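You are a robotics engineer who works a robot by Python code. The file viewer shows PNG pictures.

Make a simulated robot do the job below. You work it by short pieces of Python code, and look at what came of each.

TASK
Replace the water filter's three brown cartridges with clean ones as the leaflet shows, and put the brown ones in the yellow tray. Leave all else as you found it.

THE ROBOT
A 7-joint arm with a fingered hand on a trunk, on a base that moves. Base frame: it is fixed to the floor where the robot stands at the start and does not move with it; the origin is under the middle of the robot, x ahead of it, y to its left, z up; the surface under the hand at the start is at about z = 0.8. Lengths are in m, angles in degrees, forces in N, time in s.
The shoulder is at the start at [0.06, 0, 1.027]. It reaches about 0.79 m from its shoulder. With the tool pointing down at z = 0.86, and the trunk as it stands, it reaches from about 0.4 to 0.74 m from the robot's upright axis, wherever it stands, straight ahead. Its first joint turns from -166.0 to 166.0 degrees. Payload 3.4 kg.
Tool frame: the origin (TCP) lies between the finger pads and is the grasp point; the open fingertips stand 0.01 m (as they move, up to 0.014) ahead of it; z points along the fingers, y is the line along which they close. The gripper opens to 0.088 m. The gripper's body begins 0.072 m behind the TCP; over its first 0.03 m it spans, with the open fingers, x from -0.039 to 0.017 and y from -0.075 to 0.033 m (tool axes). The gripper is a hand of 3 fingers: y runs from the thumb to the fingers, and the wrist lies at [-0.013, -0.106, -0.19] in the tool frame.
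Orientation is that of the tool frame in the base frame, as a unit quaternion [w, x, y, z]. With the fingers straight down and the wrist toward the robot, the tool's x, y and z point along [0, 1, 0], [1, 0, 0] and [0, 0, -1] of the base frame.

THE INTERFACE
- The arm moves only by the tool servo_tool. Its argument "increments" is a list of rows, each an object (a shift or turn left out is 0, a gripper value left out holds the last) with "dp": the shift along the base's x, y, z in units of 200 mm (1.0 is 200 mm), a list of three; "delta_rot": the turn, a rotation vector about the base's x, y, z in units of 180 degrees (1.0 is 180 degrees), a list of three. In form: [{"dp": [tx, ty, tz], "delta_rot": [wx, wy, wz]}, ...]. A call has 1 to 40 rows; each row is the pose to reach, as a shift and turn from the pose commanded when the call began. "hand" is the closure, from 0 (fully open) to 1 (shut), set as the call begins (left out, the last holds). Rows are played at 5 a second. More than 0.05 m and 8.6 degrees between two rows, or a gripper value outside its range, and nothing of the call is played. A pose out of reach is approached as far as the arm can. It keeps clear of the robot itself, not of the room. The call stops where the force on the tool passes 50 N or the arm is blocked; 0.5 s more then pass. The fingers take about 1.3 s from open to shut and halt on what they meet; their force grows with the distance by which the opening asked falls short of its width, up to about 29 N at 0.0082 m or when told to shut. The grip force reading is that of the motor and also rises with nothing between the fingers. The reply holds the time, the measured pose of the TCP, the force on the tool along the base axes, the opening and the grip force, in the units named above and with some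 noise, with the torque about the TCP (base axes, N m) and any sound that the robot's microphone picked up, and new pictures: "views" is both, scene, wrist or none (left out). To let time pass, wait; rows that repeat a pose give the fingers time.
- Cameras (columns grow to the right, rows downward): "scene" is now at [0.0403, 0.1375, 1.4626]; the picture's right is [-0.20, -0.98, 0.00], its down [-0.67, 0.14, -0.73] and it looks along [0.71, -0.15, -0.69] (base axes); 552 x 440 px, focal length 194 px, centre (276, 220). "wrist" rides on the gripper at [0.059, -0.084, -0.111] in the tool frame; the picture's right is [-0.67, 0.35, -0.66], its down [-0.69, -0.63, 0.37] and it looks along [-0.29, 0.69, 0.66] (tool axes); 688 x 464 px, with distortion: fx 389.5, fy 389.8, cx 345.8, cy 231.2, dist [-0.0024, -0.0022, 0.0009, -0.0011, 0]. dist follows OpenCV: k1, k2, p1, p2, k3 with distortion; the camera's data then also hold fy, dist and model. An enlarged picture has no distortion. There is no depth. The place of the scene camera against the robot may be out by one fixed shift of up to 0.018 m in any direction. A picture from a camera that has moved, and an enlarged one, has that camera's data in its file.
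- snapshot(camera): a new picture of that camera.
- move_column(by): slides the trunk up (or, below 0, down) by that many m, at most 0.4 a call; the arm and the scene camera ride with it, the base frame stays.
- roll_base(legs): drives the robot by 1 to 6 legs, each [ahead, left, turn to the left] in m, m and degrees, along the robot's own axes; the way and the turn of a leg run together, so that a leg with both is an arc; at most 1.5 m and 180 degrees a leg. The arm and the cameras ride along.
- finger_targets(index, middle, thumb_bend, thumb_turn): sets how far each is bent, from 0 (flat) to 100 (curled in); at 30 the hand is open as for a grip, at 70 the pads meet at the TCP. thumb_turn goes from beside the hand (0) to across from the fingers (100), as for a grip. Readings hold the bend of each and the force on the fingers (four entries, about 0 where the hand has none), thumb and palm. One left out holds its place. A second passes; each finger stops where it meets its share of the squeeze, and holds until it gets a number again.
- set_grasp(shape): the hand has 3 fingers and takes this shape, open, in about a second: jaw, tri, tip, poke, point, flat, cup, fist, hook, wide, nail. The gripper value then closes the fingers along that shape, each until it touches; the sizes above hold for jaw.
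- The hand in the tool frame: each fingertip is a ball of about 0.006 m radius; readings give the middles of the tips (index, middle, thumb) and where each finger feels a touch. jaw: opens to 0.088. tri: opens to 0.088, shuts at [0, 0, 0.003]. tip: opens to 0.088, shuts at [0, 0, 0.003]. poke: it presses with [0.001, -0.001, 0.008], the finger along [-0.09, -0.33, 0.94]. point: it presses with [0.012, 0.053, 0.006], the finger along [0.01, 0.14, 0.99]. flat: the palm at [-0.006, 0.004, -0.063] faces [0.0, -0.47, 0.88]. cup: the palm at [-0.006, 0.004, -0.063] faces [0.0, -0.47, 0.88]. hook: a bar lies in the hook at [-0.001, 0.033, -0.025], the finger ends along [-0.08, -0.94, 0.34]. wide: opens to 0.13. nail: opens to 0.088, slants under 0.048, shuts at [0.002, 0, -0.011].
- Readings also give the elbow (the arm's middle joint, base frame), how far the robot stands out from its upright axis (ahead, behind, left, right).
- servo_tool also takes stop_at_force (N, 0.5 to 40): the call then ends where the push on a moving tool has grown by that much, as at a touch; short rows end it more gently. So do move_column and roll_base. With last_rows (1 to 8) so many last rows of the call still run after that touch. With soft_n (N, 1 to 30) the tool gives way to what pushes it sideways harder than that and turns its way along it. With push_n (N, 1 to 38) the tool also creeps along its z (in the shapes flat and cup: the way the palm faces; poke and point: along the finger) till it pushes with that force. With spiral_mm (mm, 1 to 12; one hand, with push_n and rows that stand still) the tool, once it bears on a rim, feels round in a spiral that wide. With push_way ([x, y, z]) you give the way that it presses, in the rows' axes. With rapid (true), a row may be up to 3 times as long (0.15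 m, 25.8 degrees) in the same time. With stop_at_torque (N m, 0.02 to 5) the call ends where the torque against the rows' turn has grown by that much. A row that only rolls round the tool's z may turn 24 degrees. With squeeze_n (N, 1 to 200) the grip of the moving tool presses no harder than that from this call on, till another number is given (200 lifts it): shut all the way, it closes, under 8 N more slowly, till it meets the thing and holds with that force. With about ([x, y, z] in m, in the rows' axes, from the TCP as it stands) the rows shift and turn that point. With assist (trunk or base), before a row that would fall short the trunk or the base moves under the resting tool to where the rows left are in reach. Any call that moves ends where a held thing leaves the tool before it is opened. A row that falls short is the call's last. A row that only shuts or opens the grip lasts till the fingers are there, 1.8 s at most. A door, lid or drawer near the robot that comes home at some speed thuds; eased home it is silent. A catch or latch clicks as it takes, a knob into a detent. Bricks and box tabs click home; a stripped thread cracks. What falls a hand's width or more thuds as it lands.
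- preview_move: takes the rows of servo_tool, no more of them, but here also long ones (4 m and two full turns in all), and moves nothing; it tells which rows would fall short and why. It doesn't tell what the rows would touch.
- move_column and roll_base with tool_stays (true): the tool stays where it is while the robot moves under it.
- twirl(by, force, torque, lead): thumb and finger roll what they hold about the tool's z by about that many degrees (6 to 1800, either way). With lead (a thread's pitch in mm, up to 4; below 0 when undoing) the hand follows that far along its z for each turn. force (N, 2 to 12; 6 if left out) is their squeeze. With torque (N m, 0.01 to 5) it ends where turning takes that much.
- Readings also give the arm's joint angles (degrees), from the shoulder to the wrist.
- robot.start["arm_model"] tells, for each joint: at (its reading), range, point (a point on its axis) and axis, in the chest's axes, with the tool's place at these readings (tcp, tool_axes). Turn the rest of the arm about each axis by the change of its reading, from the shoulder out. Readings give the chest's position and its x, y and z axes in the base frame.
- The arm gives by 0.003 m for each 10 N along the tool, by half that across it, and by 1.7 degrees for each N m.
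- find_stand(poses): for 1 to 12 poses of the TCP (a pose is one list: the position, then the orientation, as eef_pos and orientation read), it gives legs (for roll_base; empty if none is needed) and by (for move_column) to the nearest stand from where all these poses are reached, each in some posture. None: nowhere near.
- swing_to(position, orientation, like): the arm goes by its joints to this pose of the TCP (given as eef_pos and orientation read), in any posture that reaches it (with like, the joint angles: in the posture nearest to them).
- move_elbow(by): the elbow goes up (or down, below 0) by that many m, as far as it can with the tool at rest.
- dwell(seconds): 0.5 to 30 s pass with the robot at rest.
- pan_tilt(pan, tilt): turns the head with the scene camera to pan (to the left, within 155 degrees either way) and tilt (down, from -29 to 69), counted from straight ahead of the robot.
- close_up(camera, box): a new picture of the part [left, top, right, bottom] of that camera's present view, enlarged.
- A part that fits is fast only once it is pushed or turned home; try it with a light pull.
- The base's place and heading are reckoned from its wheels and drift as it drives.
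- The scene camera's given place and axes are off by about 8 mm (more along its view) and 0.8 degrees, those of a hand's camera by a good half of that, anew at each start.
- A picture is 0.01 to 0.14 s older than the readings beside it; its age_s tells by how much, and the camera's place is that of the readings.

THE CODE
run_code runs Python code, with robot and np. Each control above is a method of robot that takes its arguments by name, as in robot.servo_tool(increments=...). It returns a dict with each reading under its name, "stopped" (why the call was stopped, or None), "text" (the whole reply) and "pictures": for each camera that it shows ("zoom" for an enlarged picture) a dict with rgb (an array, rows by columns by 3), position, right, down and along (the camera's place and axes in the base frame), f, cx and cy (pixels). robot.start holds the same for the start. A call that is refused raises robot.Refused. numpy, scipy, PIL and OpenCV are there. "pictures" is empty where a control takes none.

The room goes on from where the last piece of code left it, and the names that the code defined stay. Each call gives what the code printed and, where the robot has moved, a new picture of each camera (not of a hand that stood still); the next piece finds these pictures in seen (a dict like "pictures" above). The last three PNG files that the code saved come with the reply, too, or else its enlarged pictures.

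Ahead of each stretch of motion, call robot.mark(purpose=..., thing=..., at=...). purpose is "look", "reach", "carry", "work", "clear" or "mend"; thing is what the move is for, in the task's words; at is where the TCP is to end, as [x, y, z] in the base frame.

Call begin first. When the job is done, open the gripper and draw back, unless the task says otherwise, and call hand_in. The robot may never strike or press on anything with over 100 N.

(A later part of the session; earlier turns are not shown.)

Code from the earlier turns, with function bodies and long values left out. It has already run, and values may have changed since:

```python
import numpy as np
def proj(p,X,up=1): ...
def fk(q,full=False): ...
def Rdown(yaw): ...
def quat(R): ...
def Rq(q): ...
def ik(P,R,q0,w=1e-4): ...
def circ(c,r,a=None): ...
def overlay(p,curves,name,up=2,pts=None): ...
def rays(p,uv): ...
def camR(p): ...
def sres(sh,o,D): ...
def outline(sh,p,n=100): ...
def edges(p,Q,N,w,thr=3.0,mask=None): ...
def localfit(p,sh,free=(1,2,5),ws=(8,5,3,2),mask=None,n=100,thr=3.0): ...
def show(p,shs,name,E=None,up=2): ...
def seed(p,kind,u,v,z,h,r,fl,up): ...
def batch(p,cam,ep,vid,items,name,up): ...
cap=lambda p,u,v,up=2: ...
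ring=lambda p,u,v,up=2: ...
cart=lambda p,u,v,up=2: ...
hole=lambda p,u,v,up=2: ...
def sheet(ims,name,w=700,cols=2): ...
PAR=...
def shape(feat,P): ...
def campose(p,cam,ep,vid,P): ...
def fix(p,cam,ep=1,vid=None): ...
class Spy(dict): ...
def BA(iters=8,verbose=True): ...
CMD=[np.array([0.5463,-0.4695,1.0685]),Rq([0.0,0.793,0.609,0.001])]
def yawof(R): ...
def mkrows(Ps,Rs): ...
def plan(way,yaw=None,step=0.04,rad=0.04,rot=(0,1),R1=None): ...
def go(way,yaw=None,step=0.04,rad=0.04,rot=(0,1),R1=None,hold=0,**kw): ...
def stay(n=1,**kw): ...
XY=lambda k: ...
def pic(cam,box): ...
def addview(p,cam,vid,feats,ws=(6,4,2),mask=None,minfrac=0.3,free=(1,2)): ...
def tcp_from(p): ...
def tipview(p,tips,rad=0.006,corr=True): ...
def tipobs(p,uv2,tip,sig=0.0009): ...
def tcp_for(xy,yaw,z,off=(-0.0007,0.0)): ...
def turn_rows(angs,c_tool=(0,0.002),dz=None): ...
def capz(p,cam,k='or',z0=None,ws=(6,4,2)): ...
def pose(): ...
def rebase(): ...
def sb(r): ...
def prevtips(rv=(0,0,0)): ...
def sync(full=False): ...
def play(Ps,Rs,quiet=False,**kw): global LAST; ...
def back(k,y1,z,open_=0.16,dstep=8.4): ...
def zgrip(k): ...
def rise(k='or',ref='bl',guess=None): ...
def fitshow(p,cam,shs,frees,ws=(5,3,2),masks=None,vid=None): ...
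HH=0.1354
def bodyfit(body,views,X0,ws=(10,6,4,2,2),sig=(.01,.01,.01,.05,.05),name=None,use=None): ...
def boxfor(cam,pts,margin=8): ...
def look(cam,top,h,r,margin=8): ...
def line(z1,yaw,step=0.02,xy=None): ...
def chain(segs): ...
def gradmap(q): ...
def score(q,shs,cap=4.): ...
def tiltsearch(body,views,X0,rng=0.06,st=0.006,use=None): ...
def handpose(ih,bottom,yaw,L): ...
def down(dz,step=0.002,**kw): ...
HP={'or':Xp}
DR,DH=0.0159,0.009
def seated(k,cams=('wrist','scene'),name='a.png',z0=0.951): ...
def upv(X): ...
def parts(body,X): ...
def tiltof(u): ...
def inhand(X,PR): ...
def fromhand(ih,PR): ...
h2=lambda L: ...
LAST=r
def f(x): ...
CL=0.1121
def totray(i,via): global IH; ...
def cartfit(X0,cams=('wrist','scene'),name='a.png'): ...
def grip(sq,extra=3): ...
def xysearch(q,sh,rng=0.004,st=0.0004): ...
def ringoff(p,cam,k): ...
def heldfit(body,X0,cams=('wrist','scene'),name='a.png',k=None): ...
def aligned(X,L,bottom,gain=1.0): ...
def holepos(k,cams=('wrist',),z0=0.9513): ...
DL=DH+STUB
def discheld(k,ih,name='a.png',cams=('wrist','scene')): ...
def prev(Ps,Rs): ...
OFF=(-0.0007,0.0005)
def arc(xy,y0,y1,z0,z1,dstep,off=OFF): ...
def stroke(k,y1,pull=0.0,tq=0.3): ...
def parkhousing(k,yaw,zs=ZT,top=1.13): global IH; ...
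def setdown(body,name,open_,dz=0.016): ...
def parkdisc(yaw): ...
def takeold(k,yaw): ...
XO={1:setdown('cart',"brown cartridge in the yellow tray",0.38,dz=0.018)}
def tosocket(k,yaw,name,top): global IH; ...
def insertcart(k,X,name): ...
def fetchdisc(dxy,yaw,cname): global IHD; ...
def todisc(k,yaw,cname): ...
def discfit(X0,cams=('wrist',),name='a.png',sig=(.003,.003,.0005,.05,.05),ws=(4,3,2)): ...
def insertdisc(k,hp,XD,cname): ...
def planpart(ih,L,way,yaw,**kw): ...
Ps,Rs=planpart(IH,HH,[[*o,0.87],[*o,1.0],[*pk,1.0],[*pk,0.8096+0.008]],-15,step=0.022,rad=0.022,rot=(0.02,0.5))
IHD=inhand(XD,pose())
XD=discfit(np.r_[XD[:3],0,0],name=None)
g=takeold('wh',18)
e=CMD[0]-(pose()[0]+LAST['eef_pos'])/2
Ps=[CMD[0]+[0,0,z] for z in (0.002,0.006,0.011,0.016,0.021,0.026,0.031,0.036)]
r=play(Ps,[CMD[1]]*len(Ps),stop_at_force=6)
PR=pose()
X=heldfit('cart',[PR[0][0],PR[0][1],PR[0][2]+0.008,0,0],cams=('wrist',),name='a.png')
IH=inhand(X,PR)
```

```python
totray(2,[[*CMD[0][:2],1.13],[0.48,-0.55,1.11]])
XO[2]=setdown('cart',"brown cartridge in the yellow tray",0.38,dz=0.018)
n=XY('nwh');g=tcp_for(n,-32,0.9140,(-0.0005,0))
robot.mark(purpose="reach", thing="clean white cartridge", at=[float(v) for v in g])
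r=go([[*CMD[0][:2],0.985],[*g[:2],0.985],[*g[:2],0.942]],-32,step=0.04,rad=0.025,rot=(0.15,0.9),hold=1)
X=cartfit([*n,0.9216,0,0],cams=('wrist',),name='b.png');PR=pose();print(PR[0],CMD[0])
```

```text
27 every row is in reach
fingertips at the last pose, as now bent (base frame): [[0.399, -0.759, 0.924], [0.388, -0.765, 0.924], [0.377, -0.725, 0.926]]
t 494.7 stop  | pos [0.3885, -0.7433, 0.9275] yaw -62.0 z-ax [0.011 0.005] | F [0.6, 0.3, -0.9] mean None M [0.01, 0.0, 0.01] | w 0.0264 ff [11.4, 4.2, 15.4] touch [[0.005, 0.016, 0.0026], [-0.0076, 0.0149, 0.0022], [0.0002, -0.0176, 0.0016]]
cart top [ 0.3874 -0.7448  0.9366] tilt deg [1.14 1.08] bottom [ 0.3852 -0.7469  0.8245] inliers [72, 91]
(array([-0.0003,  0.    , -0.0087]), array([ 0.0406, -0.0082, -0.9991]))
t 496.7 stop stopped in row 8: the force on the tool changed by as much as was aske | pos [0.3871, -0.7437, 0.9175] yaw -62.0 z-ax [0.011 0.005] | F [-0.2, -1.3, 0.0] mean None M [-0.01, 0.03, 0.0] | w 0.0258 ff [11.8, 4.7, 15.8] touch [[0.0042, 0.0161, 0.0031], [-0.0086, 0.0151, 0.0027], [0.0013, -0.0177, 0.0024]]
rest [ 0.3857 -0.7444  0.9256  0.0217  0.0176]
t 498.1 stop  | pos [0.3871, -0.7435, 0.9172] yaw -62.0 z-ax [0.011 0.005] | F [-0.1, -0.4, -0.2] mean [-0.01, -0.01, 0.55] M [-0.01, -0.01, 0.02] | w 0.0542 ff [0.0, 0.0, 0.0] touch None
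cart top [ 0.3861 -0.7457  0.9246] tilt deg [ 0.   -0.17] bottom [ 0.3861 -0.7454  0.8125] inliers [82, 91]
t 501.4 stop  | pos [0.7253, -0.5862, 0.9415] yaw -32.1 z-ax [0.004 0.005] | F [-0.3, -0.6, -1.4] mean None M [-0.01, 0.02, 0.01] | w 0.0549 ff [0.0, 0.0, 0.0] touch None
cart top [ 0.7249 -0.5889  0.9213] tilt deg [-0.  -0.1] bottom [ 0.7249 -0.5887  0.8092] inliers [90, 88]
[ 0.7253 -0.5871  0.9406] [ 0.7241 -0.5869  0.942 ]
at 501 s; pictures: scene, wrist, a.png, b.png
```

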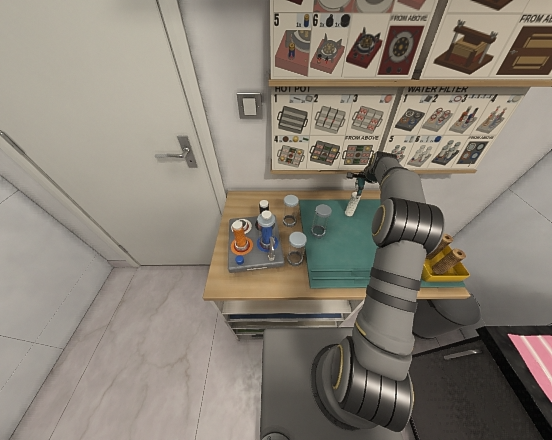

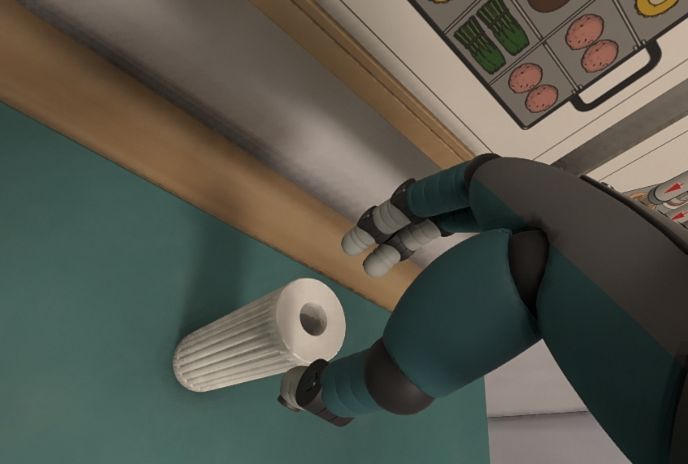

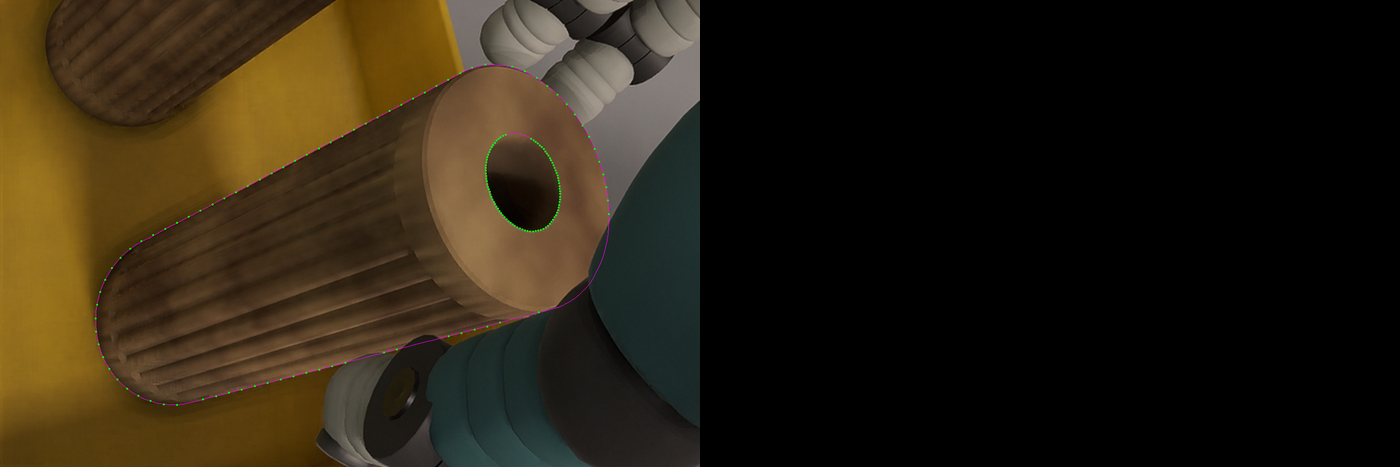

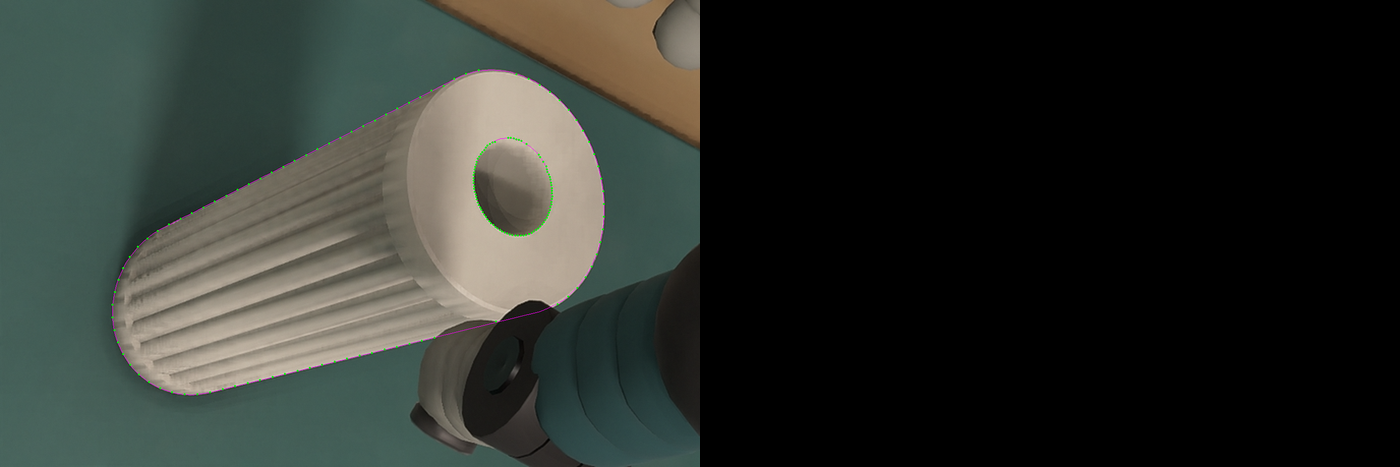

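```python
r=go([g+[-0.0005,-0.0012,0.0005]],step=0.012)
r=grip(18)
PR=pose();X=heldfit('cart',[PR[0][0],PR[0][1],0.922,0,0],cams=('wrist',),name=None);IH=(inhand(X,PR)[0],np.array([0.008,-0.003,-1.]));print(inhand(X,PR))
P1,R1=handpose(IH,[*XY('wh'),0.877],18,CL)
robot.mark(purpose="carry", thing="clean white cartridge", at=[float(P1[0]),float(P1[1]),0.944])
Ps,Rs=plan([[*CMD[0][:2],0.98],[0.73,-0.44,1.10],[*P1[:2],1.10],P1],R1=R1,step=0.035,rad=0.03,rot=(0.1,0.8))
t=prev(Ps,Rs);print(len(Ps),t);assert t.startswith('every')
r=play(Ps+Ps[-1:]*2,Rs+Rs[-1:]*2)
PR=pose();X=heldfit('cart',fromhand(IH,PR),name='a.png',k='wh',cams=('wrist',));IH=inhand(X,PR);print(IH,XY('wh'))
```

```text
t 502.8 stop  | pos [0.7237, -0.5869, 0.9135] yaw -32.1 z-ax [0.004 0.005] | F [0.1, -0.5, 0.2] mean None M [0.02, 0.03, -0.04] | w 0.0549 ff [0.1, 0.0, 0.0] touch None
t 505.5 stop  | pos [0.7237, -0.587, 0.9134] yaw -32.1 z-ax [0.004 0.005] | F [0.2, -0.1, 0.5] mean [0.09, -0.03, -0.04] M [0.01, -0.02, 0.0] | w 0.0251 ff [12.5, 5.5, 17.7] touch [[0.0058, 0.0163, 0.0026], [-0.0081, 0.0138, 0.0033], [0.0002, -0.0182, 0.0011]]
cart top [ 0.7223 -0.5866  0.9222] tilt deg [0.02 0.77] bottom [ 0.7222 -0.5881  0.8101] inliers [84, 92]
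(array([ 0.0013, -0.0005, -0.0078]), array([ 0.0166, -0.0087, -0.9998]))
22 every row is in reach
t 511.3 stop  | pos [0.7492, -0.1066, 0.9809] yaw 18.0 z-ax [-0.007  0.007] | F [-0.3, 0.4, -1.1] mean [0.05, 0.11, -0.57] M [0.01, 0.04, -0.05] | w 0.0245 ff [12.0, 5.6, 16.6] touch [[0.004, 0.0158, 0.0036], [-0.008, 0.0149, 0.0028], [-0.0009, -0.0181, 0.0021]]
  ring offset wrist [-0.83  0.38] 84 0.47
cart top [ 0.7481 -0.1072  0.9883] tilt deg [0.64 0.8 ] bottom [ 0.7468 -0.1087  0.8762] inliers [81, 86]
(array([ 0.    ,  0.0009, -0.0077]), array([ 0.0211,  0.0093, -0.9997])) [ 0.749  -0.1049]
at 511 s; pictures: scene, wrist, a.png
```

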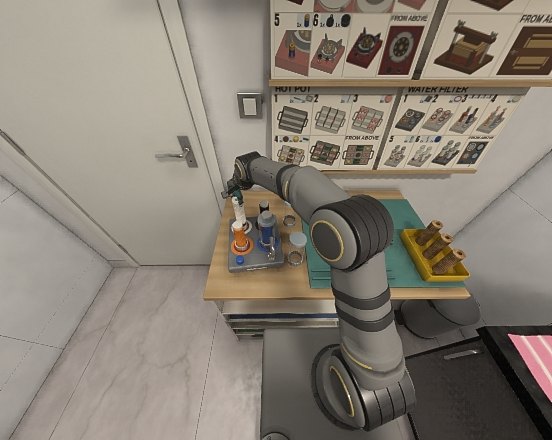

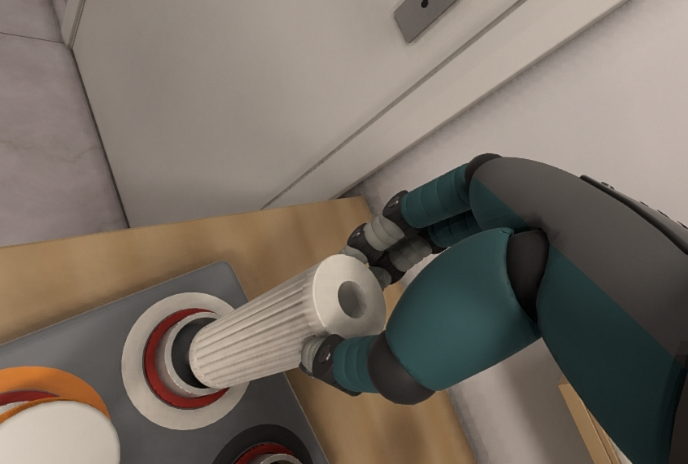

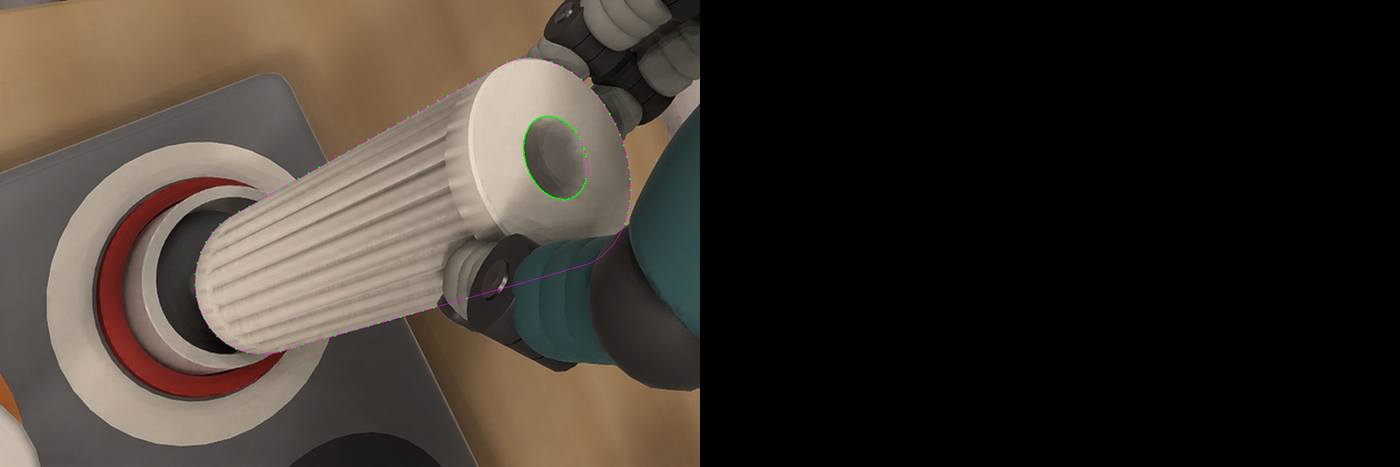

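```python
P1,R1=aligned(X,CL,[*XY('wh'),0.872])
r=play([P1]*3,[R1]*3)
PR=pose();X=heldfit('cart',fromhand(IH,PR),name='a.png',k='wh',cams=('wrist',));IH=inhand(X,PR)
e=(X[:3]-CL*upv(X))[:2]-XY('wh');print('err',e)
assert np.hypot(*e)<0.0022
print(insertcart('wh',X,"clean white cartridge"))
```

```text
t 512.0 stop  | pos [0.7508, -0.1052, 0.9763] yaw 18.0 z-ax [0.004 0.022] | F [0.9, -0.5, -1.1] mean [0.37, 0.21, -0.63] M [0.02, -0.02, 0.02] | w 0.0244 ff [12.0, 5.0, 16.3] touch [[0.0035, 0.0158, 0.0044], [-0.0079, 0.0135, 0.0035], [0.0003, -0.0175, 0.0025]]
  ring offset wrist [1.12 0.03] 85 0.31
cart top [ 0.7494 -0.1041  0.9844] tilt deg [-0.34  0.06] bottom [ 0.75   -0.1042  0.8723] inliers [77, 95]
err [0.0011 0.0007]
t 516.0 stop stopped in row 18: the force on the tool changed by as much as was ask | pos [0.7499, -0.1039, 0.9436] yaw 18.0 z-ax [0.006 0.022] | F [0.6, -0.4, 0.7] mean None M [0.0, -0.02, -0.01] | w 0.0245 ff [12.1, 5.4, 16.5] touch [[0.0041, 0.016, 0.0046], [-0.0079, 0.0137, 0.0026], [-0.0003, -0.0184, 0.0017]]
[ 0.7479 -0.1032  0.9508 -0.0062 -0.0018]
t 517.5 stop  | pos [0.7499, -0.1039, 0.9434] yaw 18.0 z-ax [0.006 0.022] | F [0.0, 0.1, -0.2] mean [0.07, 0.03, 0.35] M [0.0, -0.01, 0.01] | w 0.0526 ff [0.0, 0.1, 0.0] touch None
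  ring offset wrist [0.1  1.18] 86 0.23
  hole wrist [ 0.7493 -0.1046] off [0.28 0.28] 100 0.28
True
at 518 s; pictures: scene, wrist, a.png
```

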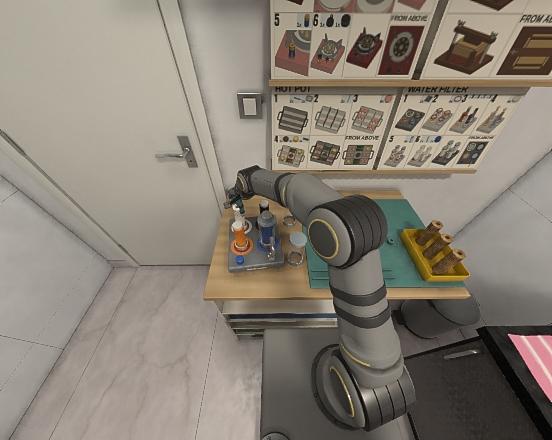

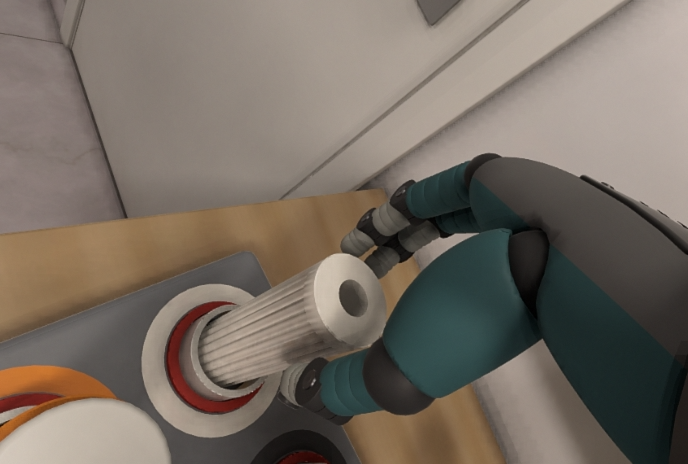

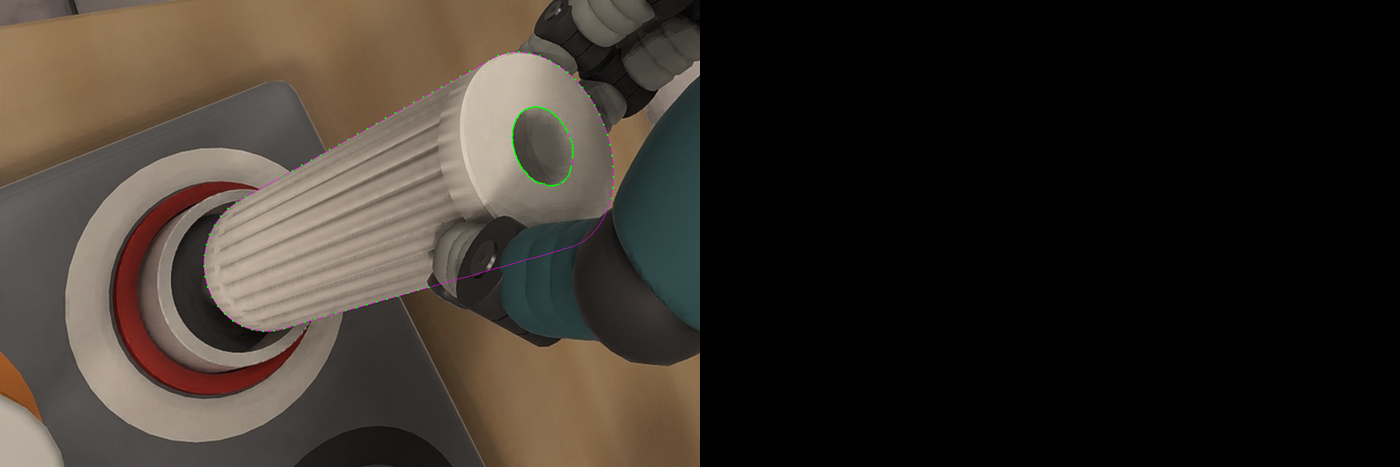

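```python
fetchdisc(XD[:2],12,'white')
assert abs(IHD[1][2])>0.995
hp=XY('wh')+[0.0002,0.0002]
P1,R1=handpose((IHD[0],np.array([0,0,-1.])),[*hp,0.9516+0.006],18,DL)
robot.mark(purpose="carry", thing="disc onto the clean white cartridge", at=[float(P1[0]),float(P1[1]),float(P1[2]-0.015)])
r=go([[*CMD[0][:2],1.02],[*P1[:2],1.02],P1],R1=R1,step=0.02,rad=0.012,rot=(0.1,0.8),hold=2)
XD=discheld('wh',IHD,name='b.png',cams=('wrist',));print(hp)
```

```text
t 520.5 stop  | pos [0.642, -0.1884, 1.0149] yaw 11.9 z-ax [0.001 0.004] | F [-0.1, -0.5, -0.8] mean None M [-0.04, -0.04, -0.01] | w 0.0528 ff [0.0, 0.1, 0.1] touch None
disc top [ 0.643  -0.1892  0.9993] tilt deg [-0.01 -0.27] bottom [ 0.643  -0.1892  0.9993] inliers [99]
disc - tcp [ 0.0022  0.0006 -0.0157]
t 521.9 stop  | pos [0.6441, -0.1891, 0.9991] yaw 11.9 z-ax [0.001 0.004] | F [0.8, 0.3, -0.4] mean None M [-0.02, -0.05, -0.01] | w 0.0438 ff [0.0, 0.0, 0.0] touch None
t 524.2 stop  | pos [0.644, -0.1891, 0.999] yaw 11.9 z-ax [0.001 0.004] | F [0.4, 0.1, 0.1] mean [-0.01, -0.02, 0.39] M [0.04, 0.02, 0.0] | w 0.0236 ff [3.1, 1.0, 4.2] touch [[0.0049, 0.0129, 0.0038], [-0.0071, 0.0099, 0.0033], [0.0014, -0.018, 0.0027]]
disc top [ 0.6412 -0.1887  0.9993] tilt deg [0.15 0.11] bottom [ 0.6412 -0.1887  0.9993] inliers [67]
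(array([ 0.0016, -0.0025, -0.0002]), array([ 0.0047,  0.0062, -1.    ]))
t 527.2 stop  | pos [0.7527, -0.104, 0.9767] yaw 17.8 z-ax [-0.002  0.001] | F [0.2, -0.1, -0.5] mean [0.36, 0.04, 0.07] M [0.02, -0.01, 0.0] | w 0.0235 ff [2.9, 1.0, 4.1] touch [[0.0057, 0.0133, 0.004], [-0.0075, 0.0107, 0.0036], [-0.0008, -0.0176, 0.0032]]
  ring offset wrist [0.37 0.96] 84 0.3
disc top [ 0.7492 -0.1042  0.9767] tilt deg [0.16 0.49] bottom [ 0.7492 -0.1042  0.9767] inliers [62]
  stub end [ 0.7491 -0.1043  0.9581]
[ 0.7492 -0.1047]
at 527 s; pictures: scene, wrist, a.png, b.png
```

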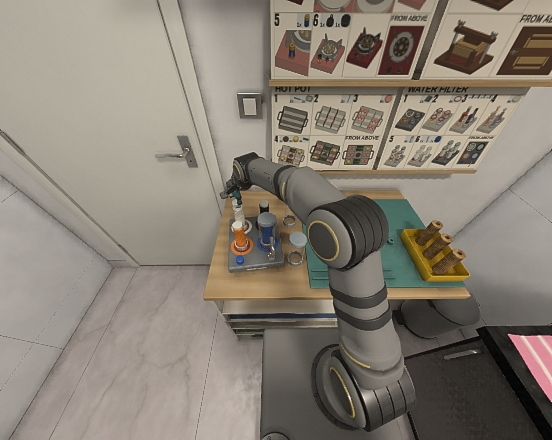

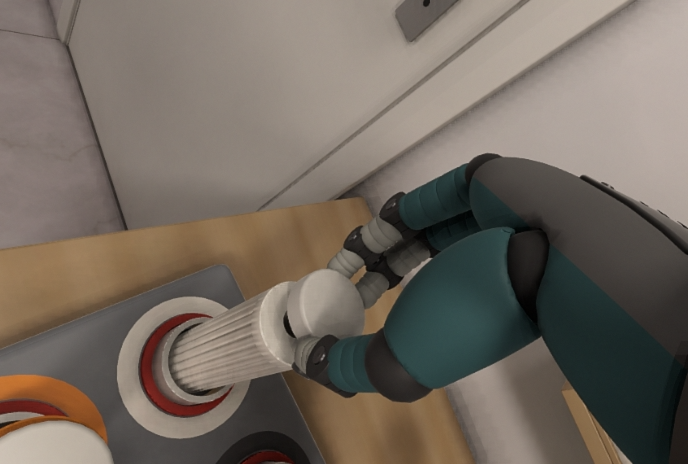

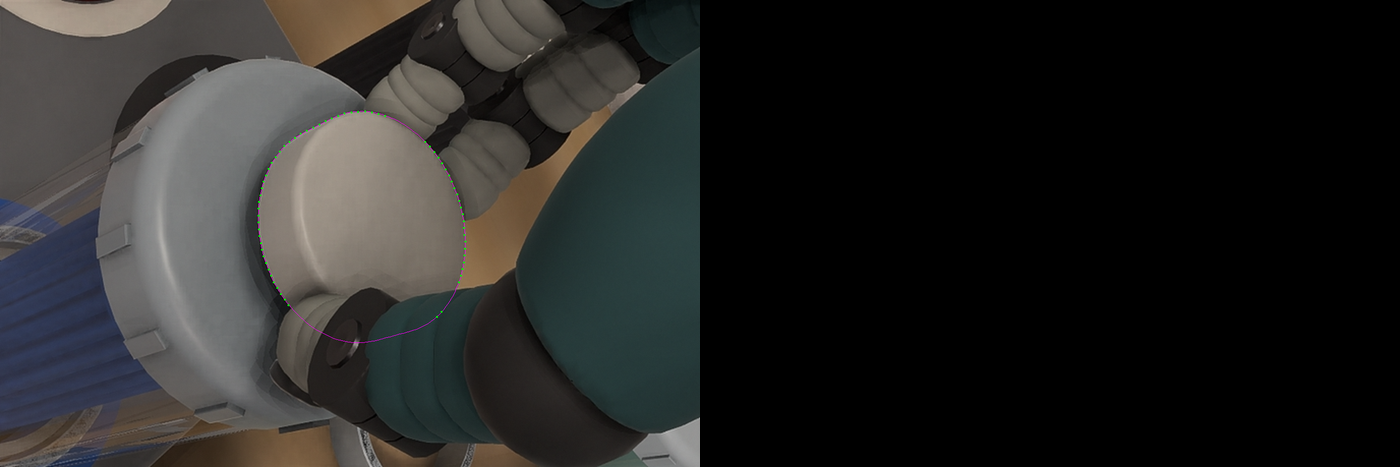

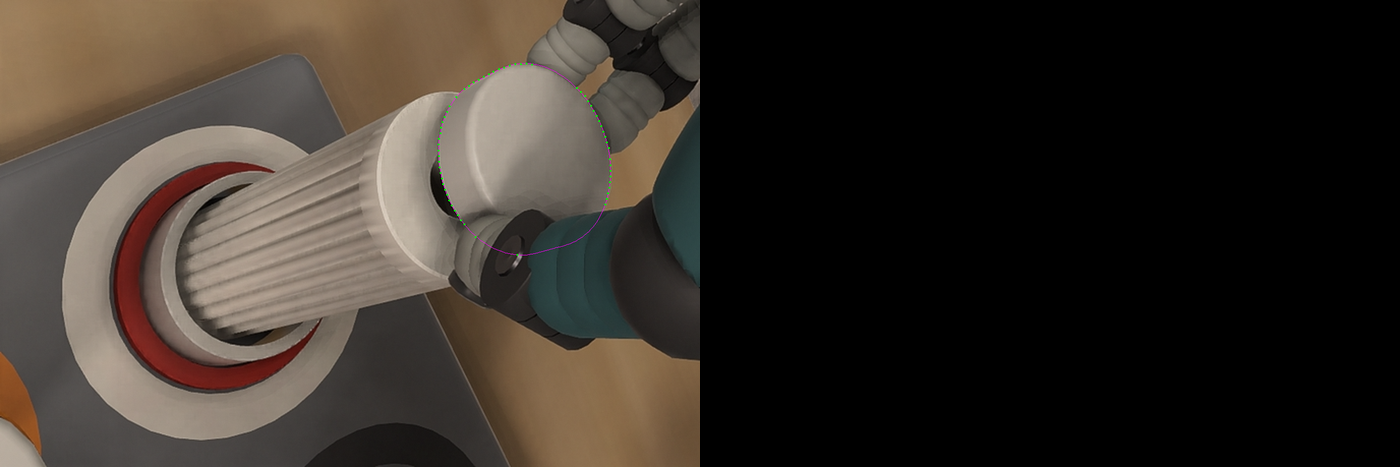

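```python
XD=insertdisc('wh',hp,XD,'white')
assert XD is not None and abs(XD[2]-0.9605)<0.0015
def tohousing(k,yaw,cname,top=1.025):
    Xh=HP[k];g=tcp_for(Xh[:2],yaw,Xh[2]-0.0058,OFF)
    robot.mark(purpose="reach", thing="housing for the %s ring"%cname, at=[float(v) for v in g])
    r=go([[*CMD[0][:2],top],[*g[:2],top],[*g[:2],g[2]+0.026]],yaw,step=0.035,rad=0.025,rot=(0.15,0.9),hand=0.16,hold=1)
    PR=pose();X=heldfit('housing',np.r_[Xh[:3],0,0],cams=('wrist',),name='b.png');print('housing - tcp',X[:3]-PR[0]);return g,X[:3]-PR[0]
g,e=tohousing('wh',-15,'white')
```

```text
t 530.7 stop stopped in row 15: the force on the tool changed by as much as was ask | pos [0.7512, -0.1045, 0.9618] yaw 17.8 z-ax [-0.002  0.001] | F [0.1, 0.4, 0.0] mean None M [0.0, -0.03, 0.04] | w 0.0233 ff [3.5, 1.3, 4.4] touch [[0.0041, 0.0129, 0.004], [-0.0066, 0.0115, 0.0037], [0.0003, -0.0177, 0.0025]]
  ring offset wrist [ 1.   -0.45] 64 0.5
disc top [ 0.7479 -0.1059  0.9619] tilt deg [-0.39 -1.33] bottom [ 0.7479 -0.1059  0.9619] inliers [56]
  stub end [ 0.748  -0.1055  0.9433]
t 532.0 stop  | pos [0.7514, -0.1059, 0.9599] yaw 17.8 z-ax [-0.002  0.001] | F [-0.5, 0.9, 0.1] mean [-0.07, -0.14, 0.08] M [-0.02, -0.01, 0.01] | w 0.0519 ff [0.0, 0.0, 0.1] touch None
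  ring offset wrist [ 1.01 -0.5 ] 63 0.48
disc top [ 0.7483 -0.1054  0.9616] tilt deg [ 0.37 -0.42] bottom [ 0.7483 -0.1054  0.9616] inliers [93]
  stub end [ 0.7482 -0.1053  0.943 ]
t 535.8 stop  | pos [0.6587, -0.4056, 0.9664] yaw -14.9 z-ax [ 0.003 -0.   ] | F [-0.6, 0.0, 0.9] mean None M [-0.02, 0.01, 0.0] | w 0.0746 ff [0.0, 0.1, 0.0] touch None
housing top [ 0.6588 -0.4066  0.9456] tilt deg [-0.07  0.17] bottom [ 0.659  -0.407   0.8102] inliers [74, 95, 99]
housing - tcp [ 0.0014  0.0004 -0.0208]
at 536 s; pictures: scene, wrist, a.png, b.png
```

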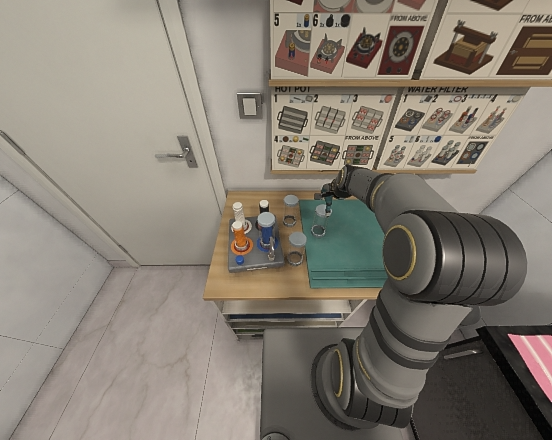

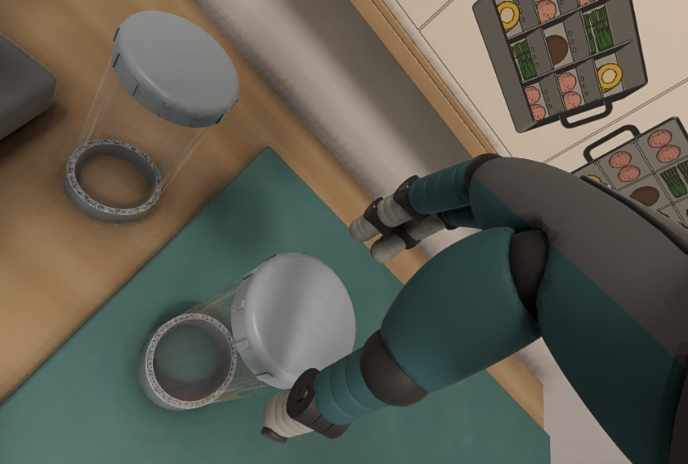

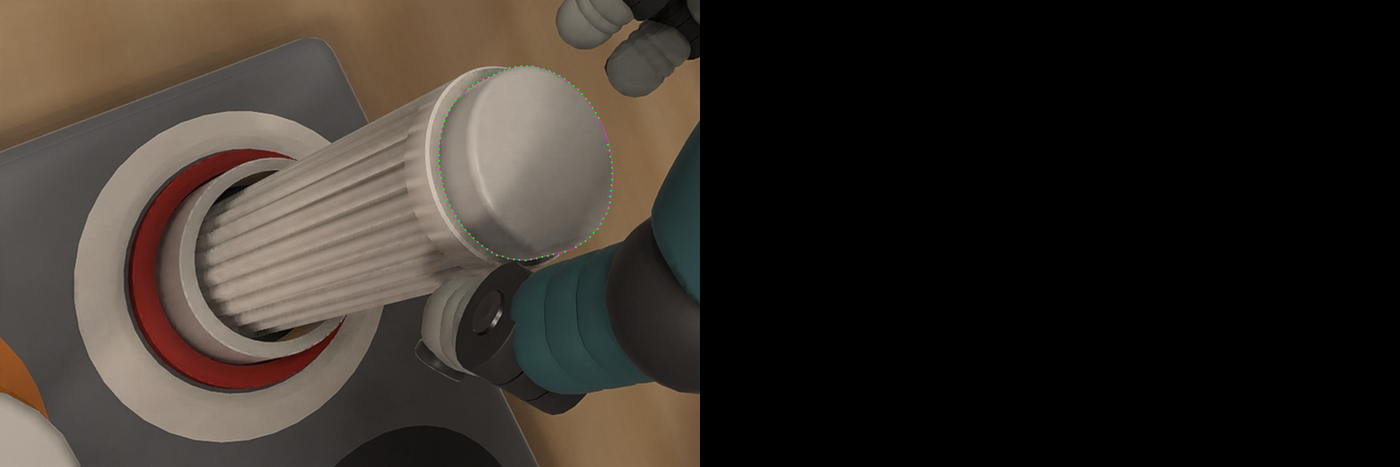

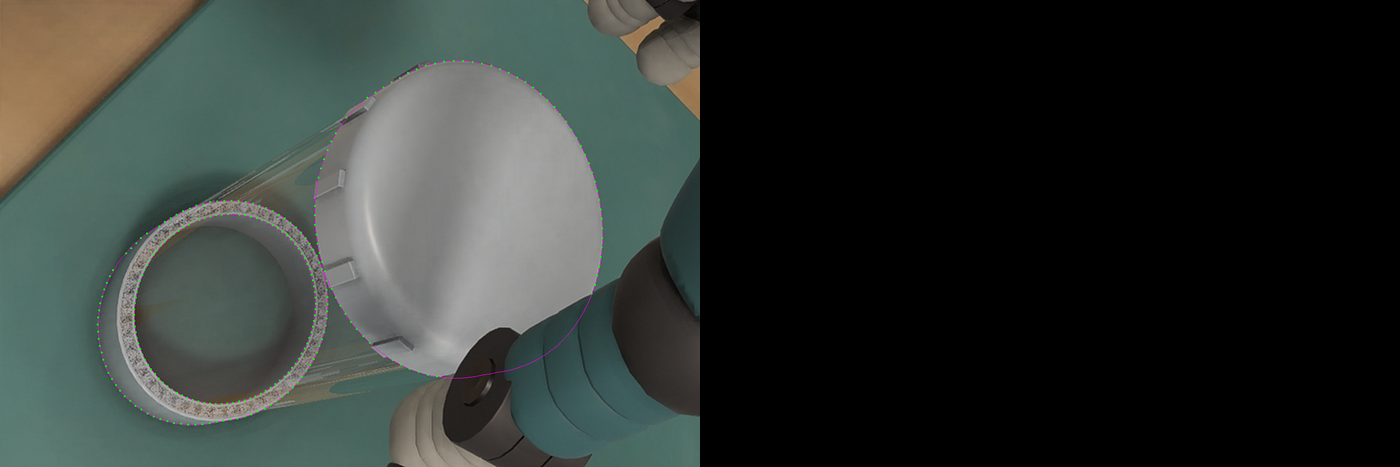

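```python
p=pic('scene',[212,190,292,254]);q=fix(p,'scene');shs=[];Es=[]
for kk in ('or','bk','wh'):
    sh,E,e_=localfit(q,['s',*XY(kk),0.9605,DH,DR,.0007],free=(3,),ws=(3,2,2));print(kk,round(sh[3],4),len(E),round(e_,2));shs.append(sh);Es.append(E)
sh,E,e_=localfit(q,shape('cap_bl',PAR),free=(3,),ws=(3,2));print('blue cap',sh[3]-PAR['cap_z'])
show(q,[], 'a.png');show(q,shs,'b.png',np.concatenate(Es))
```

```text
or 0.96 87 0.42
bk 0.96 91 0.54
wh 0.9592 55 0.55
blue cap -0.0002998304275340091
at 536 s; pictures: a.png, b.png
```

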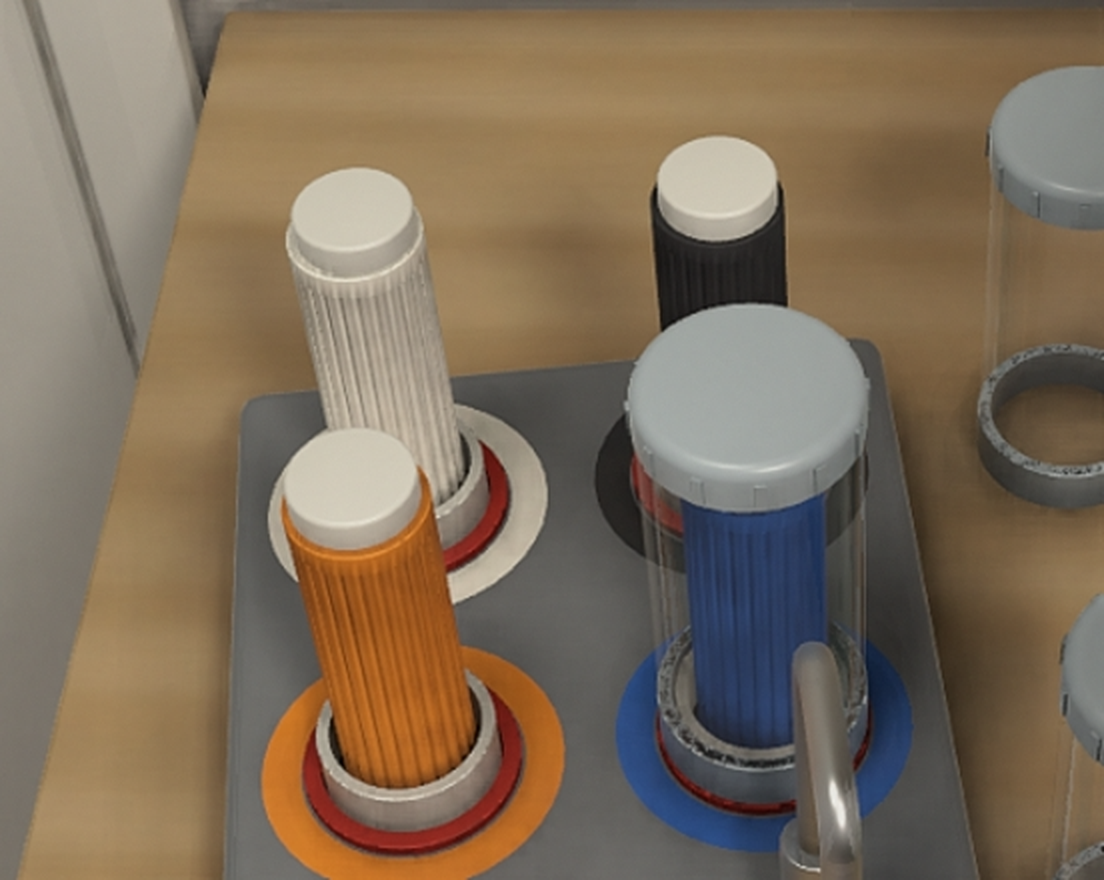

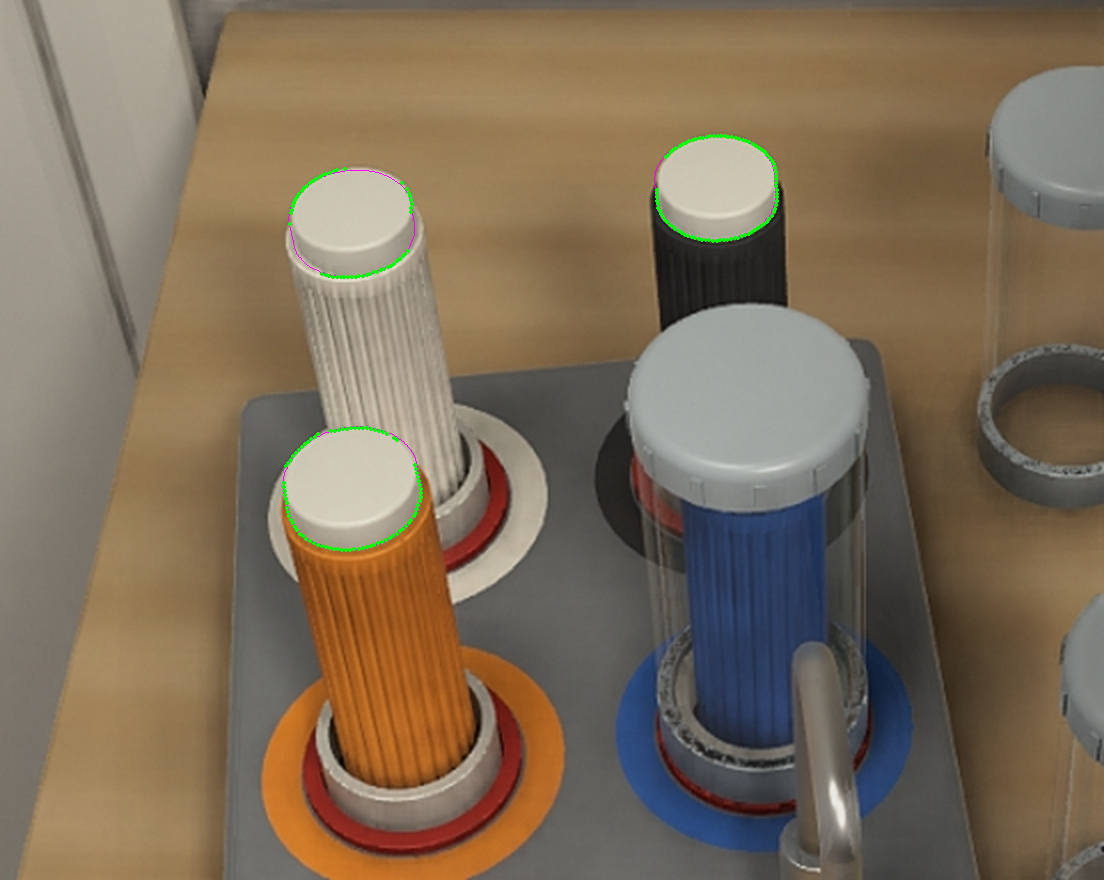

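```python
def carryhousing(k,g,e,yaw,cname,zb=0.998):
    global IH
    R=CMD[1];want=R@np.array([OFF[0],OFF[1],0]);d=(e[:2]-want[:2])*0.6
    r=go([g+[d[0],d[1],0]],step=0.012)
    r=grip(18)
    PR=pose();X=heldfit('housing',np.r_[HP[k][:3],0,0],cams=('wrist',),name=None);ih=inhand(X,PR);print(ih);IH=(ih[0],np.array([0,0,-1.]))
    o=XY(k);Ps,Rs=planpart(IH,HH,[[*X[:2],zb],[*o,zb],[*o,0.973]],yaw,step=0.03,rad=0.02,rot=(0.3,0.9))
    t=prev(Ps,Rs);print(len(Ps),t);assert t.startswith('every')
    robot.mark(purpose="carry", thing="housing onto the %s ring"%cname, at=[float(o[0]),float(o[1]),0.982])
    r=play(Ps+Ps[-1:]*2,Rs+Rs[-1:]*2)
    PR=pose();X=heldfit('housing',fromhand(IH,PR),cams=('wrist',),name='a.png',k=k);IH=inhand(X,PR);print(IH,o);return X
X=carryhousing('wh',g,e,25,'white')
```

```text
t 537.2 stop  | pos [0.6609, -0.4052, 0.9404] yaw -14.9 z-ax [0.002 0.001] | F [-0.1, 0.7, 0.2] mean None M [0.0, -0.03, 0.02] | w 0.0746 ff [0.0, 0.0, 0.1] touch None
t 539.5 stop  | pos [0.661, -0.4052, 0.9403] yaw -14.9 z-ax [ 0.003 -0.   ] | F [-0.2, 0.3, 0.0] mean [0.57, 0.07, 0.08] M [0.0, -0.03, -0.03] | w 0.0481 ff [11.7, 6.2, 17.7] touch [[0.0052, 0.0244, 0.0031], [-0.008, 0.0253, 0.0027], [-0.0007, -0.0316, 0.0033]]
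housing top [ 0.6562 -0.4063  0.9463] tilt deg [-1.26  0.11] bottom [ 0.6592 -0.4065  0.8109] inliers [48, 93, 99]
(array([-0.0016, -0.0033, -0.0058]), array([-0.0015, -0.0223, -0.9998]))
20 every row is in reach
t 544.2 stop  | pos [0.7524, -0.1029, 1.1026] yaw 25.2 z-ax [-0.002  0.001] | F [-0.1, -0.1, -0.9] mean [0.15, 0.42, -1.11] M [0.02, 0.0, 0.0] | w 0.0481 ff [11.3, 5.7, 16.7] touch [[0.0047, 0.0243, 0.0033], [-0.0075, 0.0257, 0.0021], [0.0008, -0.0307, 0.0031]]
  ring offset wrist [0.47 0.65] 81 0.17
housing top [ 0.7491 -0.1059  1.1057] tilt deg [-1.17 -0.5 ] bottom [ 0.7518 -0.1047  0.9703] inliers [53, 90, 89]
(array([-0.0017, -0.0044, -0.0055]), array([ 0.003 , -0.0224, -0.9997])) [ 0.749  -0.1049]
at 544 s; pictures: scene, wrist, a.png
```

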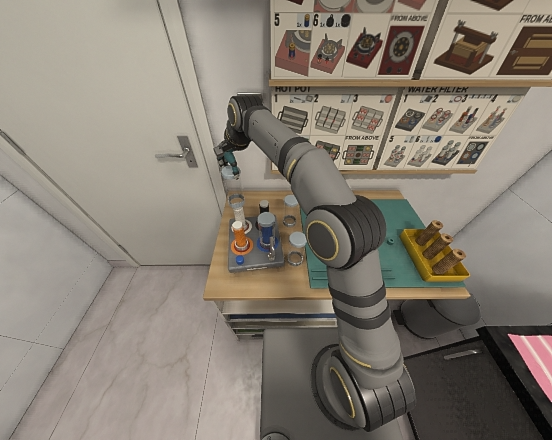

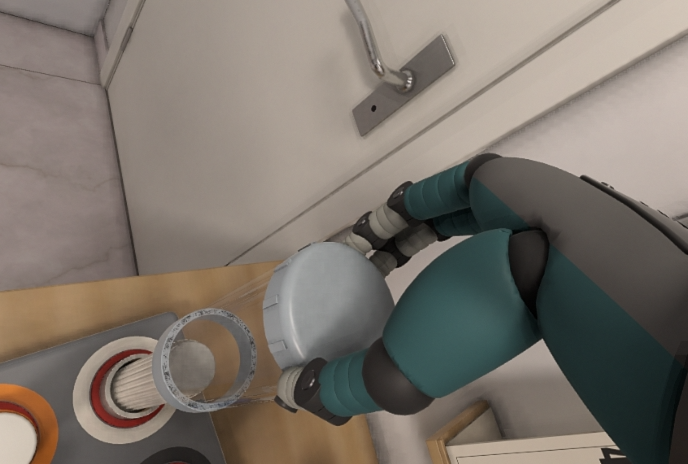

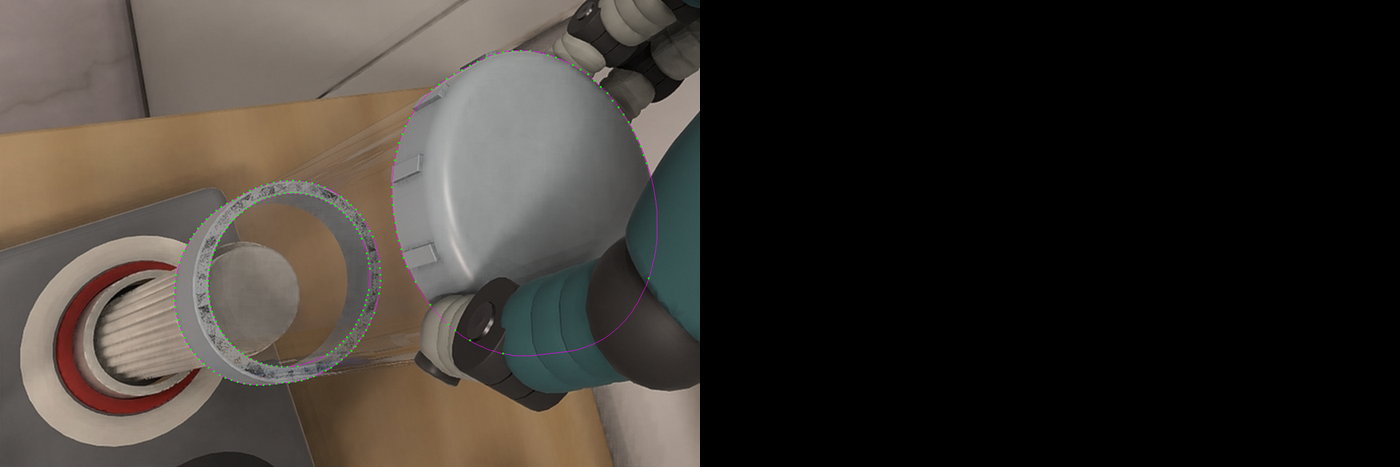

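```python
def lowerhousing(k,X,yaw1,zb=0.863):
    global IH
    o=XY(k);y0=yawof(CMD[1]);z0=X[2]-HH
    Pa,Ra=aligned(X,HH,[*o,z0-0.004])
    Pn,Rn=handpose(IH,[*o,z0-0.004],y0,HH);dP=Pa-Pn;print('bias',dP)
    n=max(8,int(np.ceil(abs(yaw1-y0)/7))+1);v=np.ones(n);v[0]=.6;v[-1]=.4;f=np.cumsum(v)/v.sum()
    Ps=[Pa];Rs=[Ra]
    for x in f:
        P,R=handpose(IH,[*o,z0-0.004+(zb-z0+0.004)*x],y0+(yaw1-y0)*x**1.15,HH);Ps.append(P+dP*(1-x));Rs.append(R)
    t=prev(Ps,Rs);print(len(Ps),t);assert t.startswith('every')
    r=play(Ps+Ps[-1:]*2,Rs+Rs[-1:]*2)
    PR=pose();X=heldfit('housing',fromhand(IH,PR),name='a.png',k=k,cams=('wrist',));IH=inhand(X,PR);print(IH,'err mm',((X[:3]-HH*upv(X))[:2]-o)*1000);return X
X=lowerhousing('wh',X,76)
```

```text
bias [-0.001   0.0005  0.0025]
10 every row is in reach
t 547.3 stop  | pos [0.7483, -0.0999, 0.9938] yaw 76.0 z-ax [-0.011 -0.021] | F [-0.1, -0.3, -1.5] mean [0.06, 0.15, -1.13] M [0.02, 0.01, 0.0] | w 0.0481 ff [11.4, 5.6, 16.7] touch [[0.0057, 0.0236, 0.0027], [-0.0081, 0.0254, 0.003], [-0.0002, -0.0314, 0.0033]]
  ring offset wrist [-0.17  2.1 ] 80 0.25
housing top [ 0.7491 -0.1038  0.998 ] tilt deg [0.29 0.17] bottom [ 0.7484 -0.1042  0.8626] inliers [52, 63, 73]
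(array([-0.0021, -0.0054, -0.0051]), array([ 0.0017, -0.0198, -0.9998])) err mm [-0.5422  0.705 ]
at 547 s; pictures: scene, wrist, a.png
```

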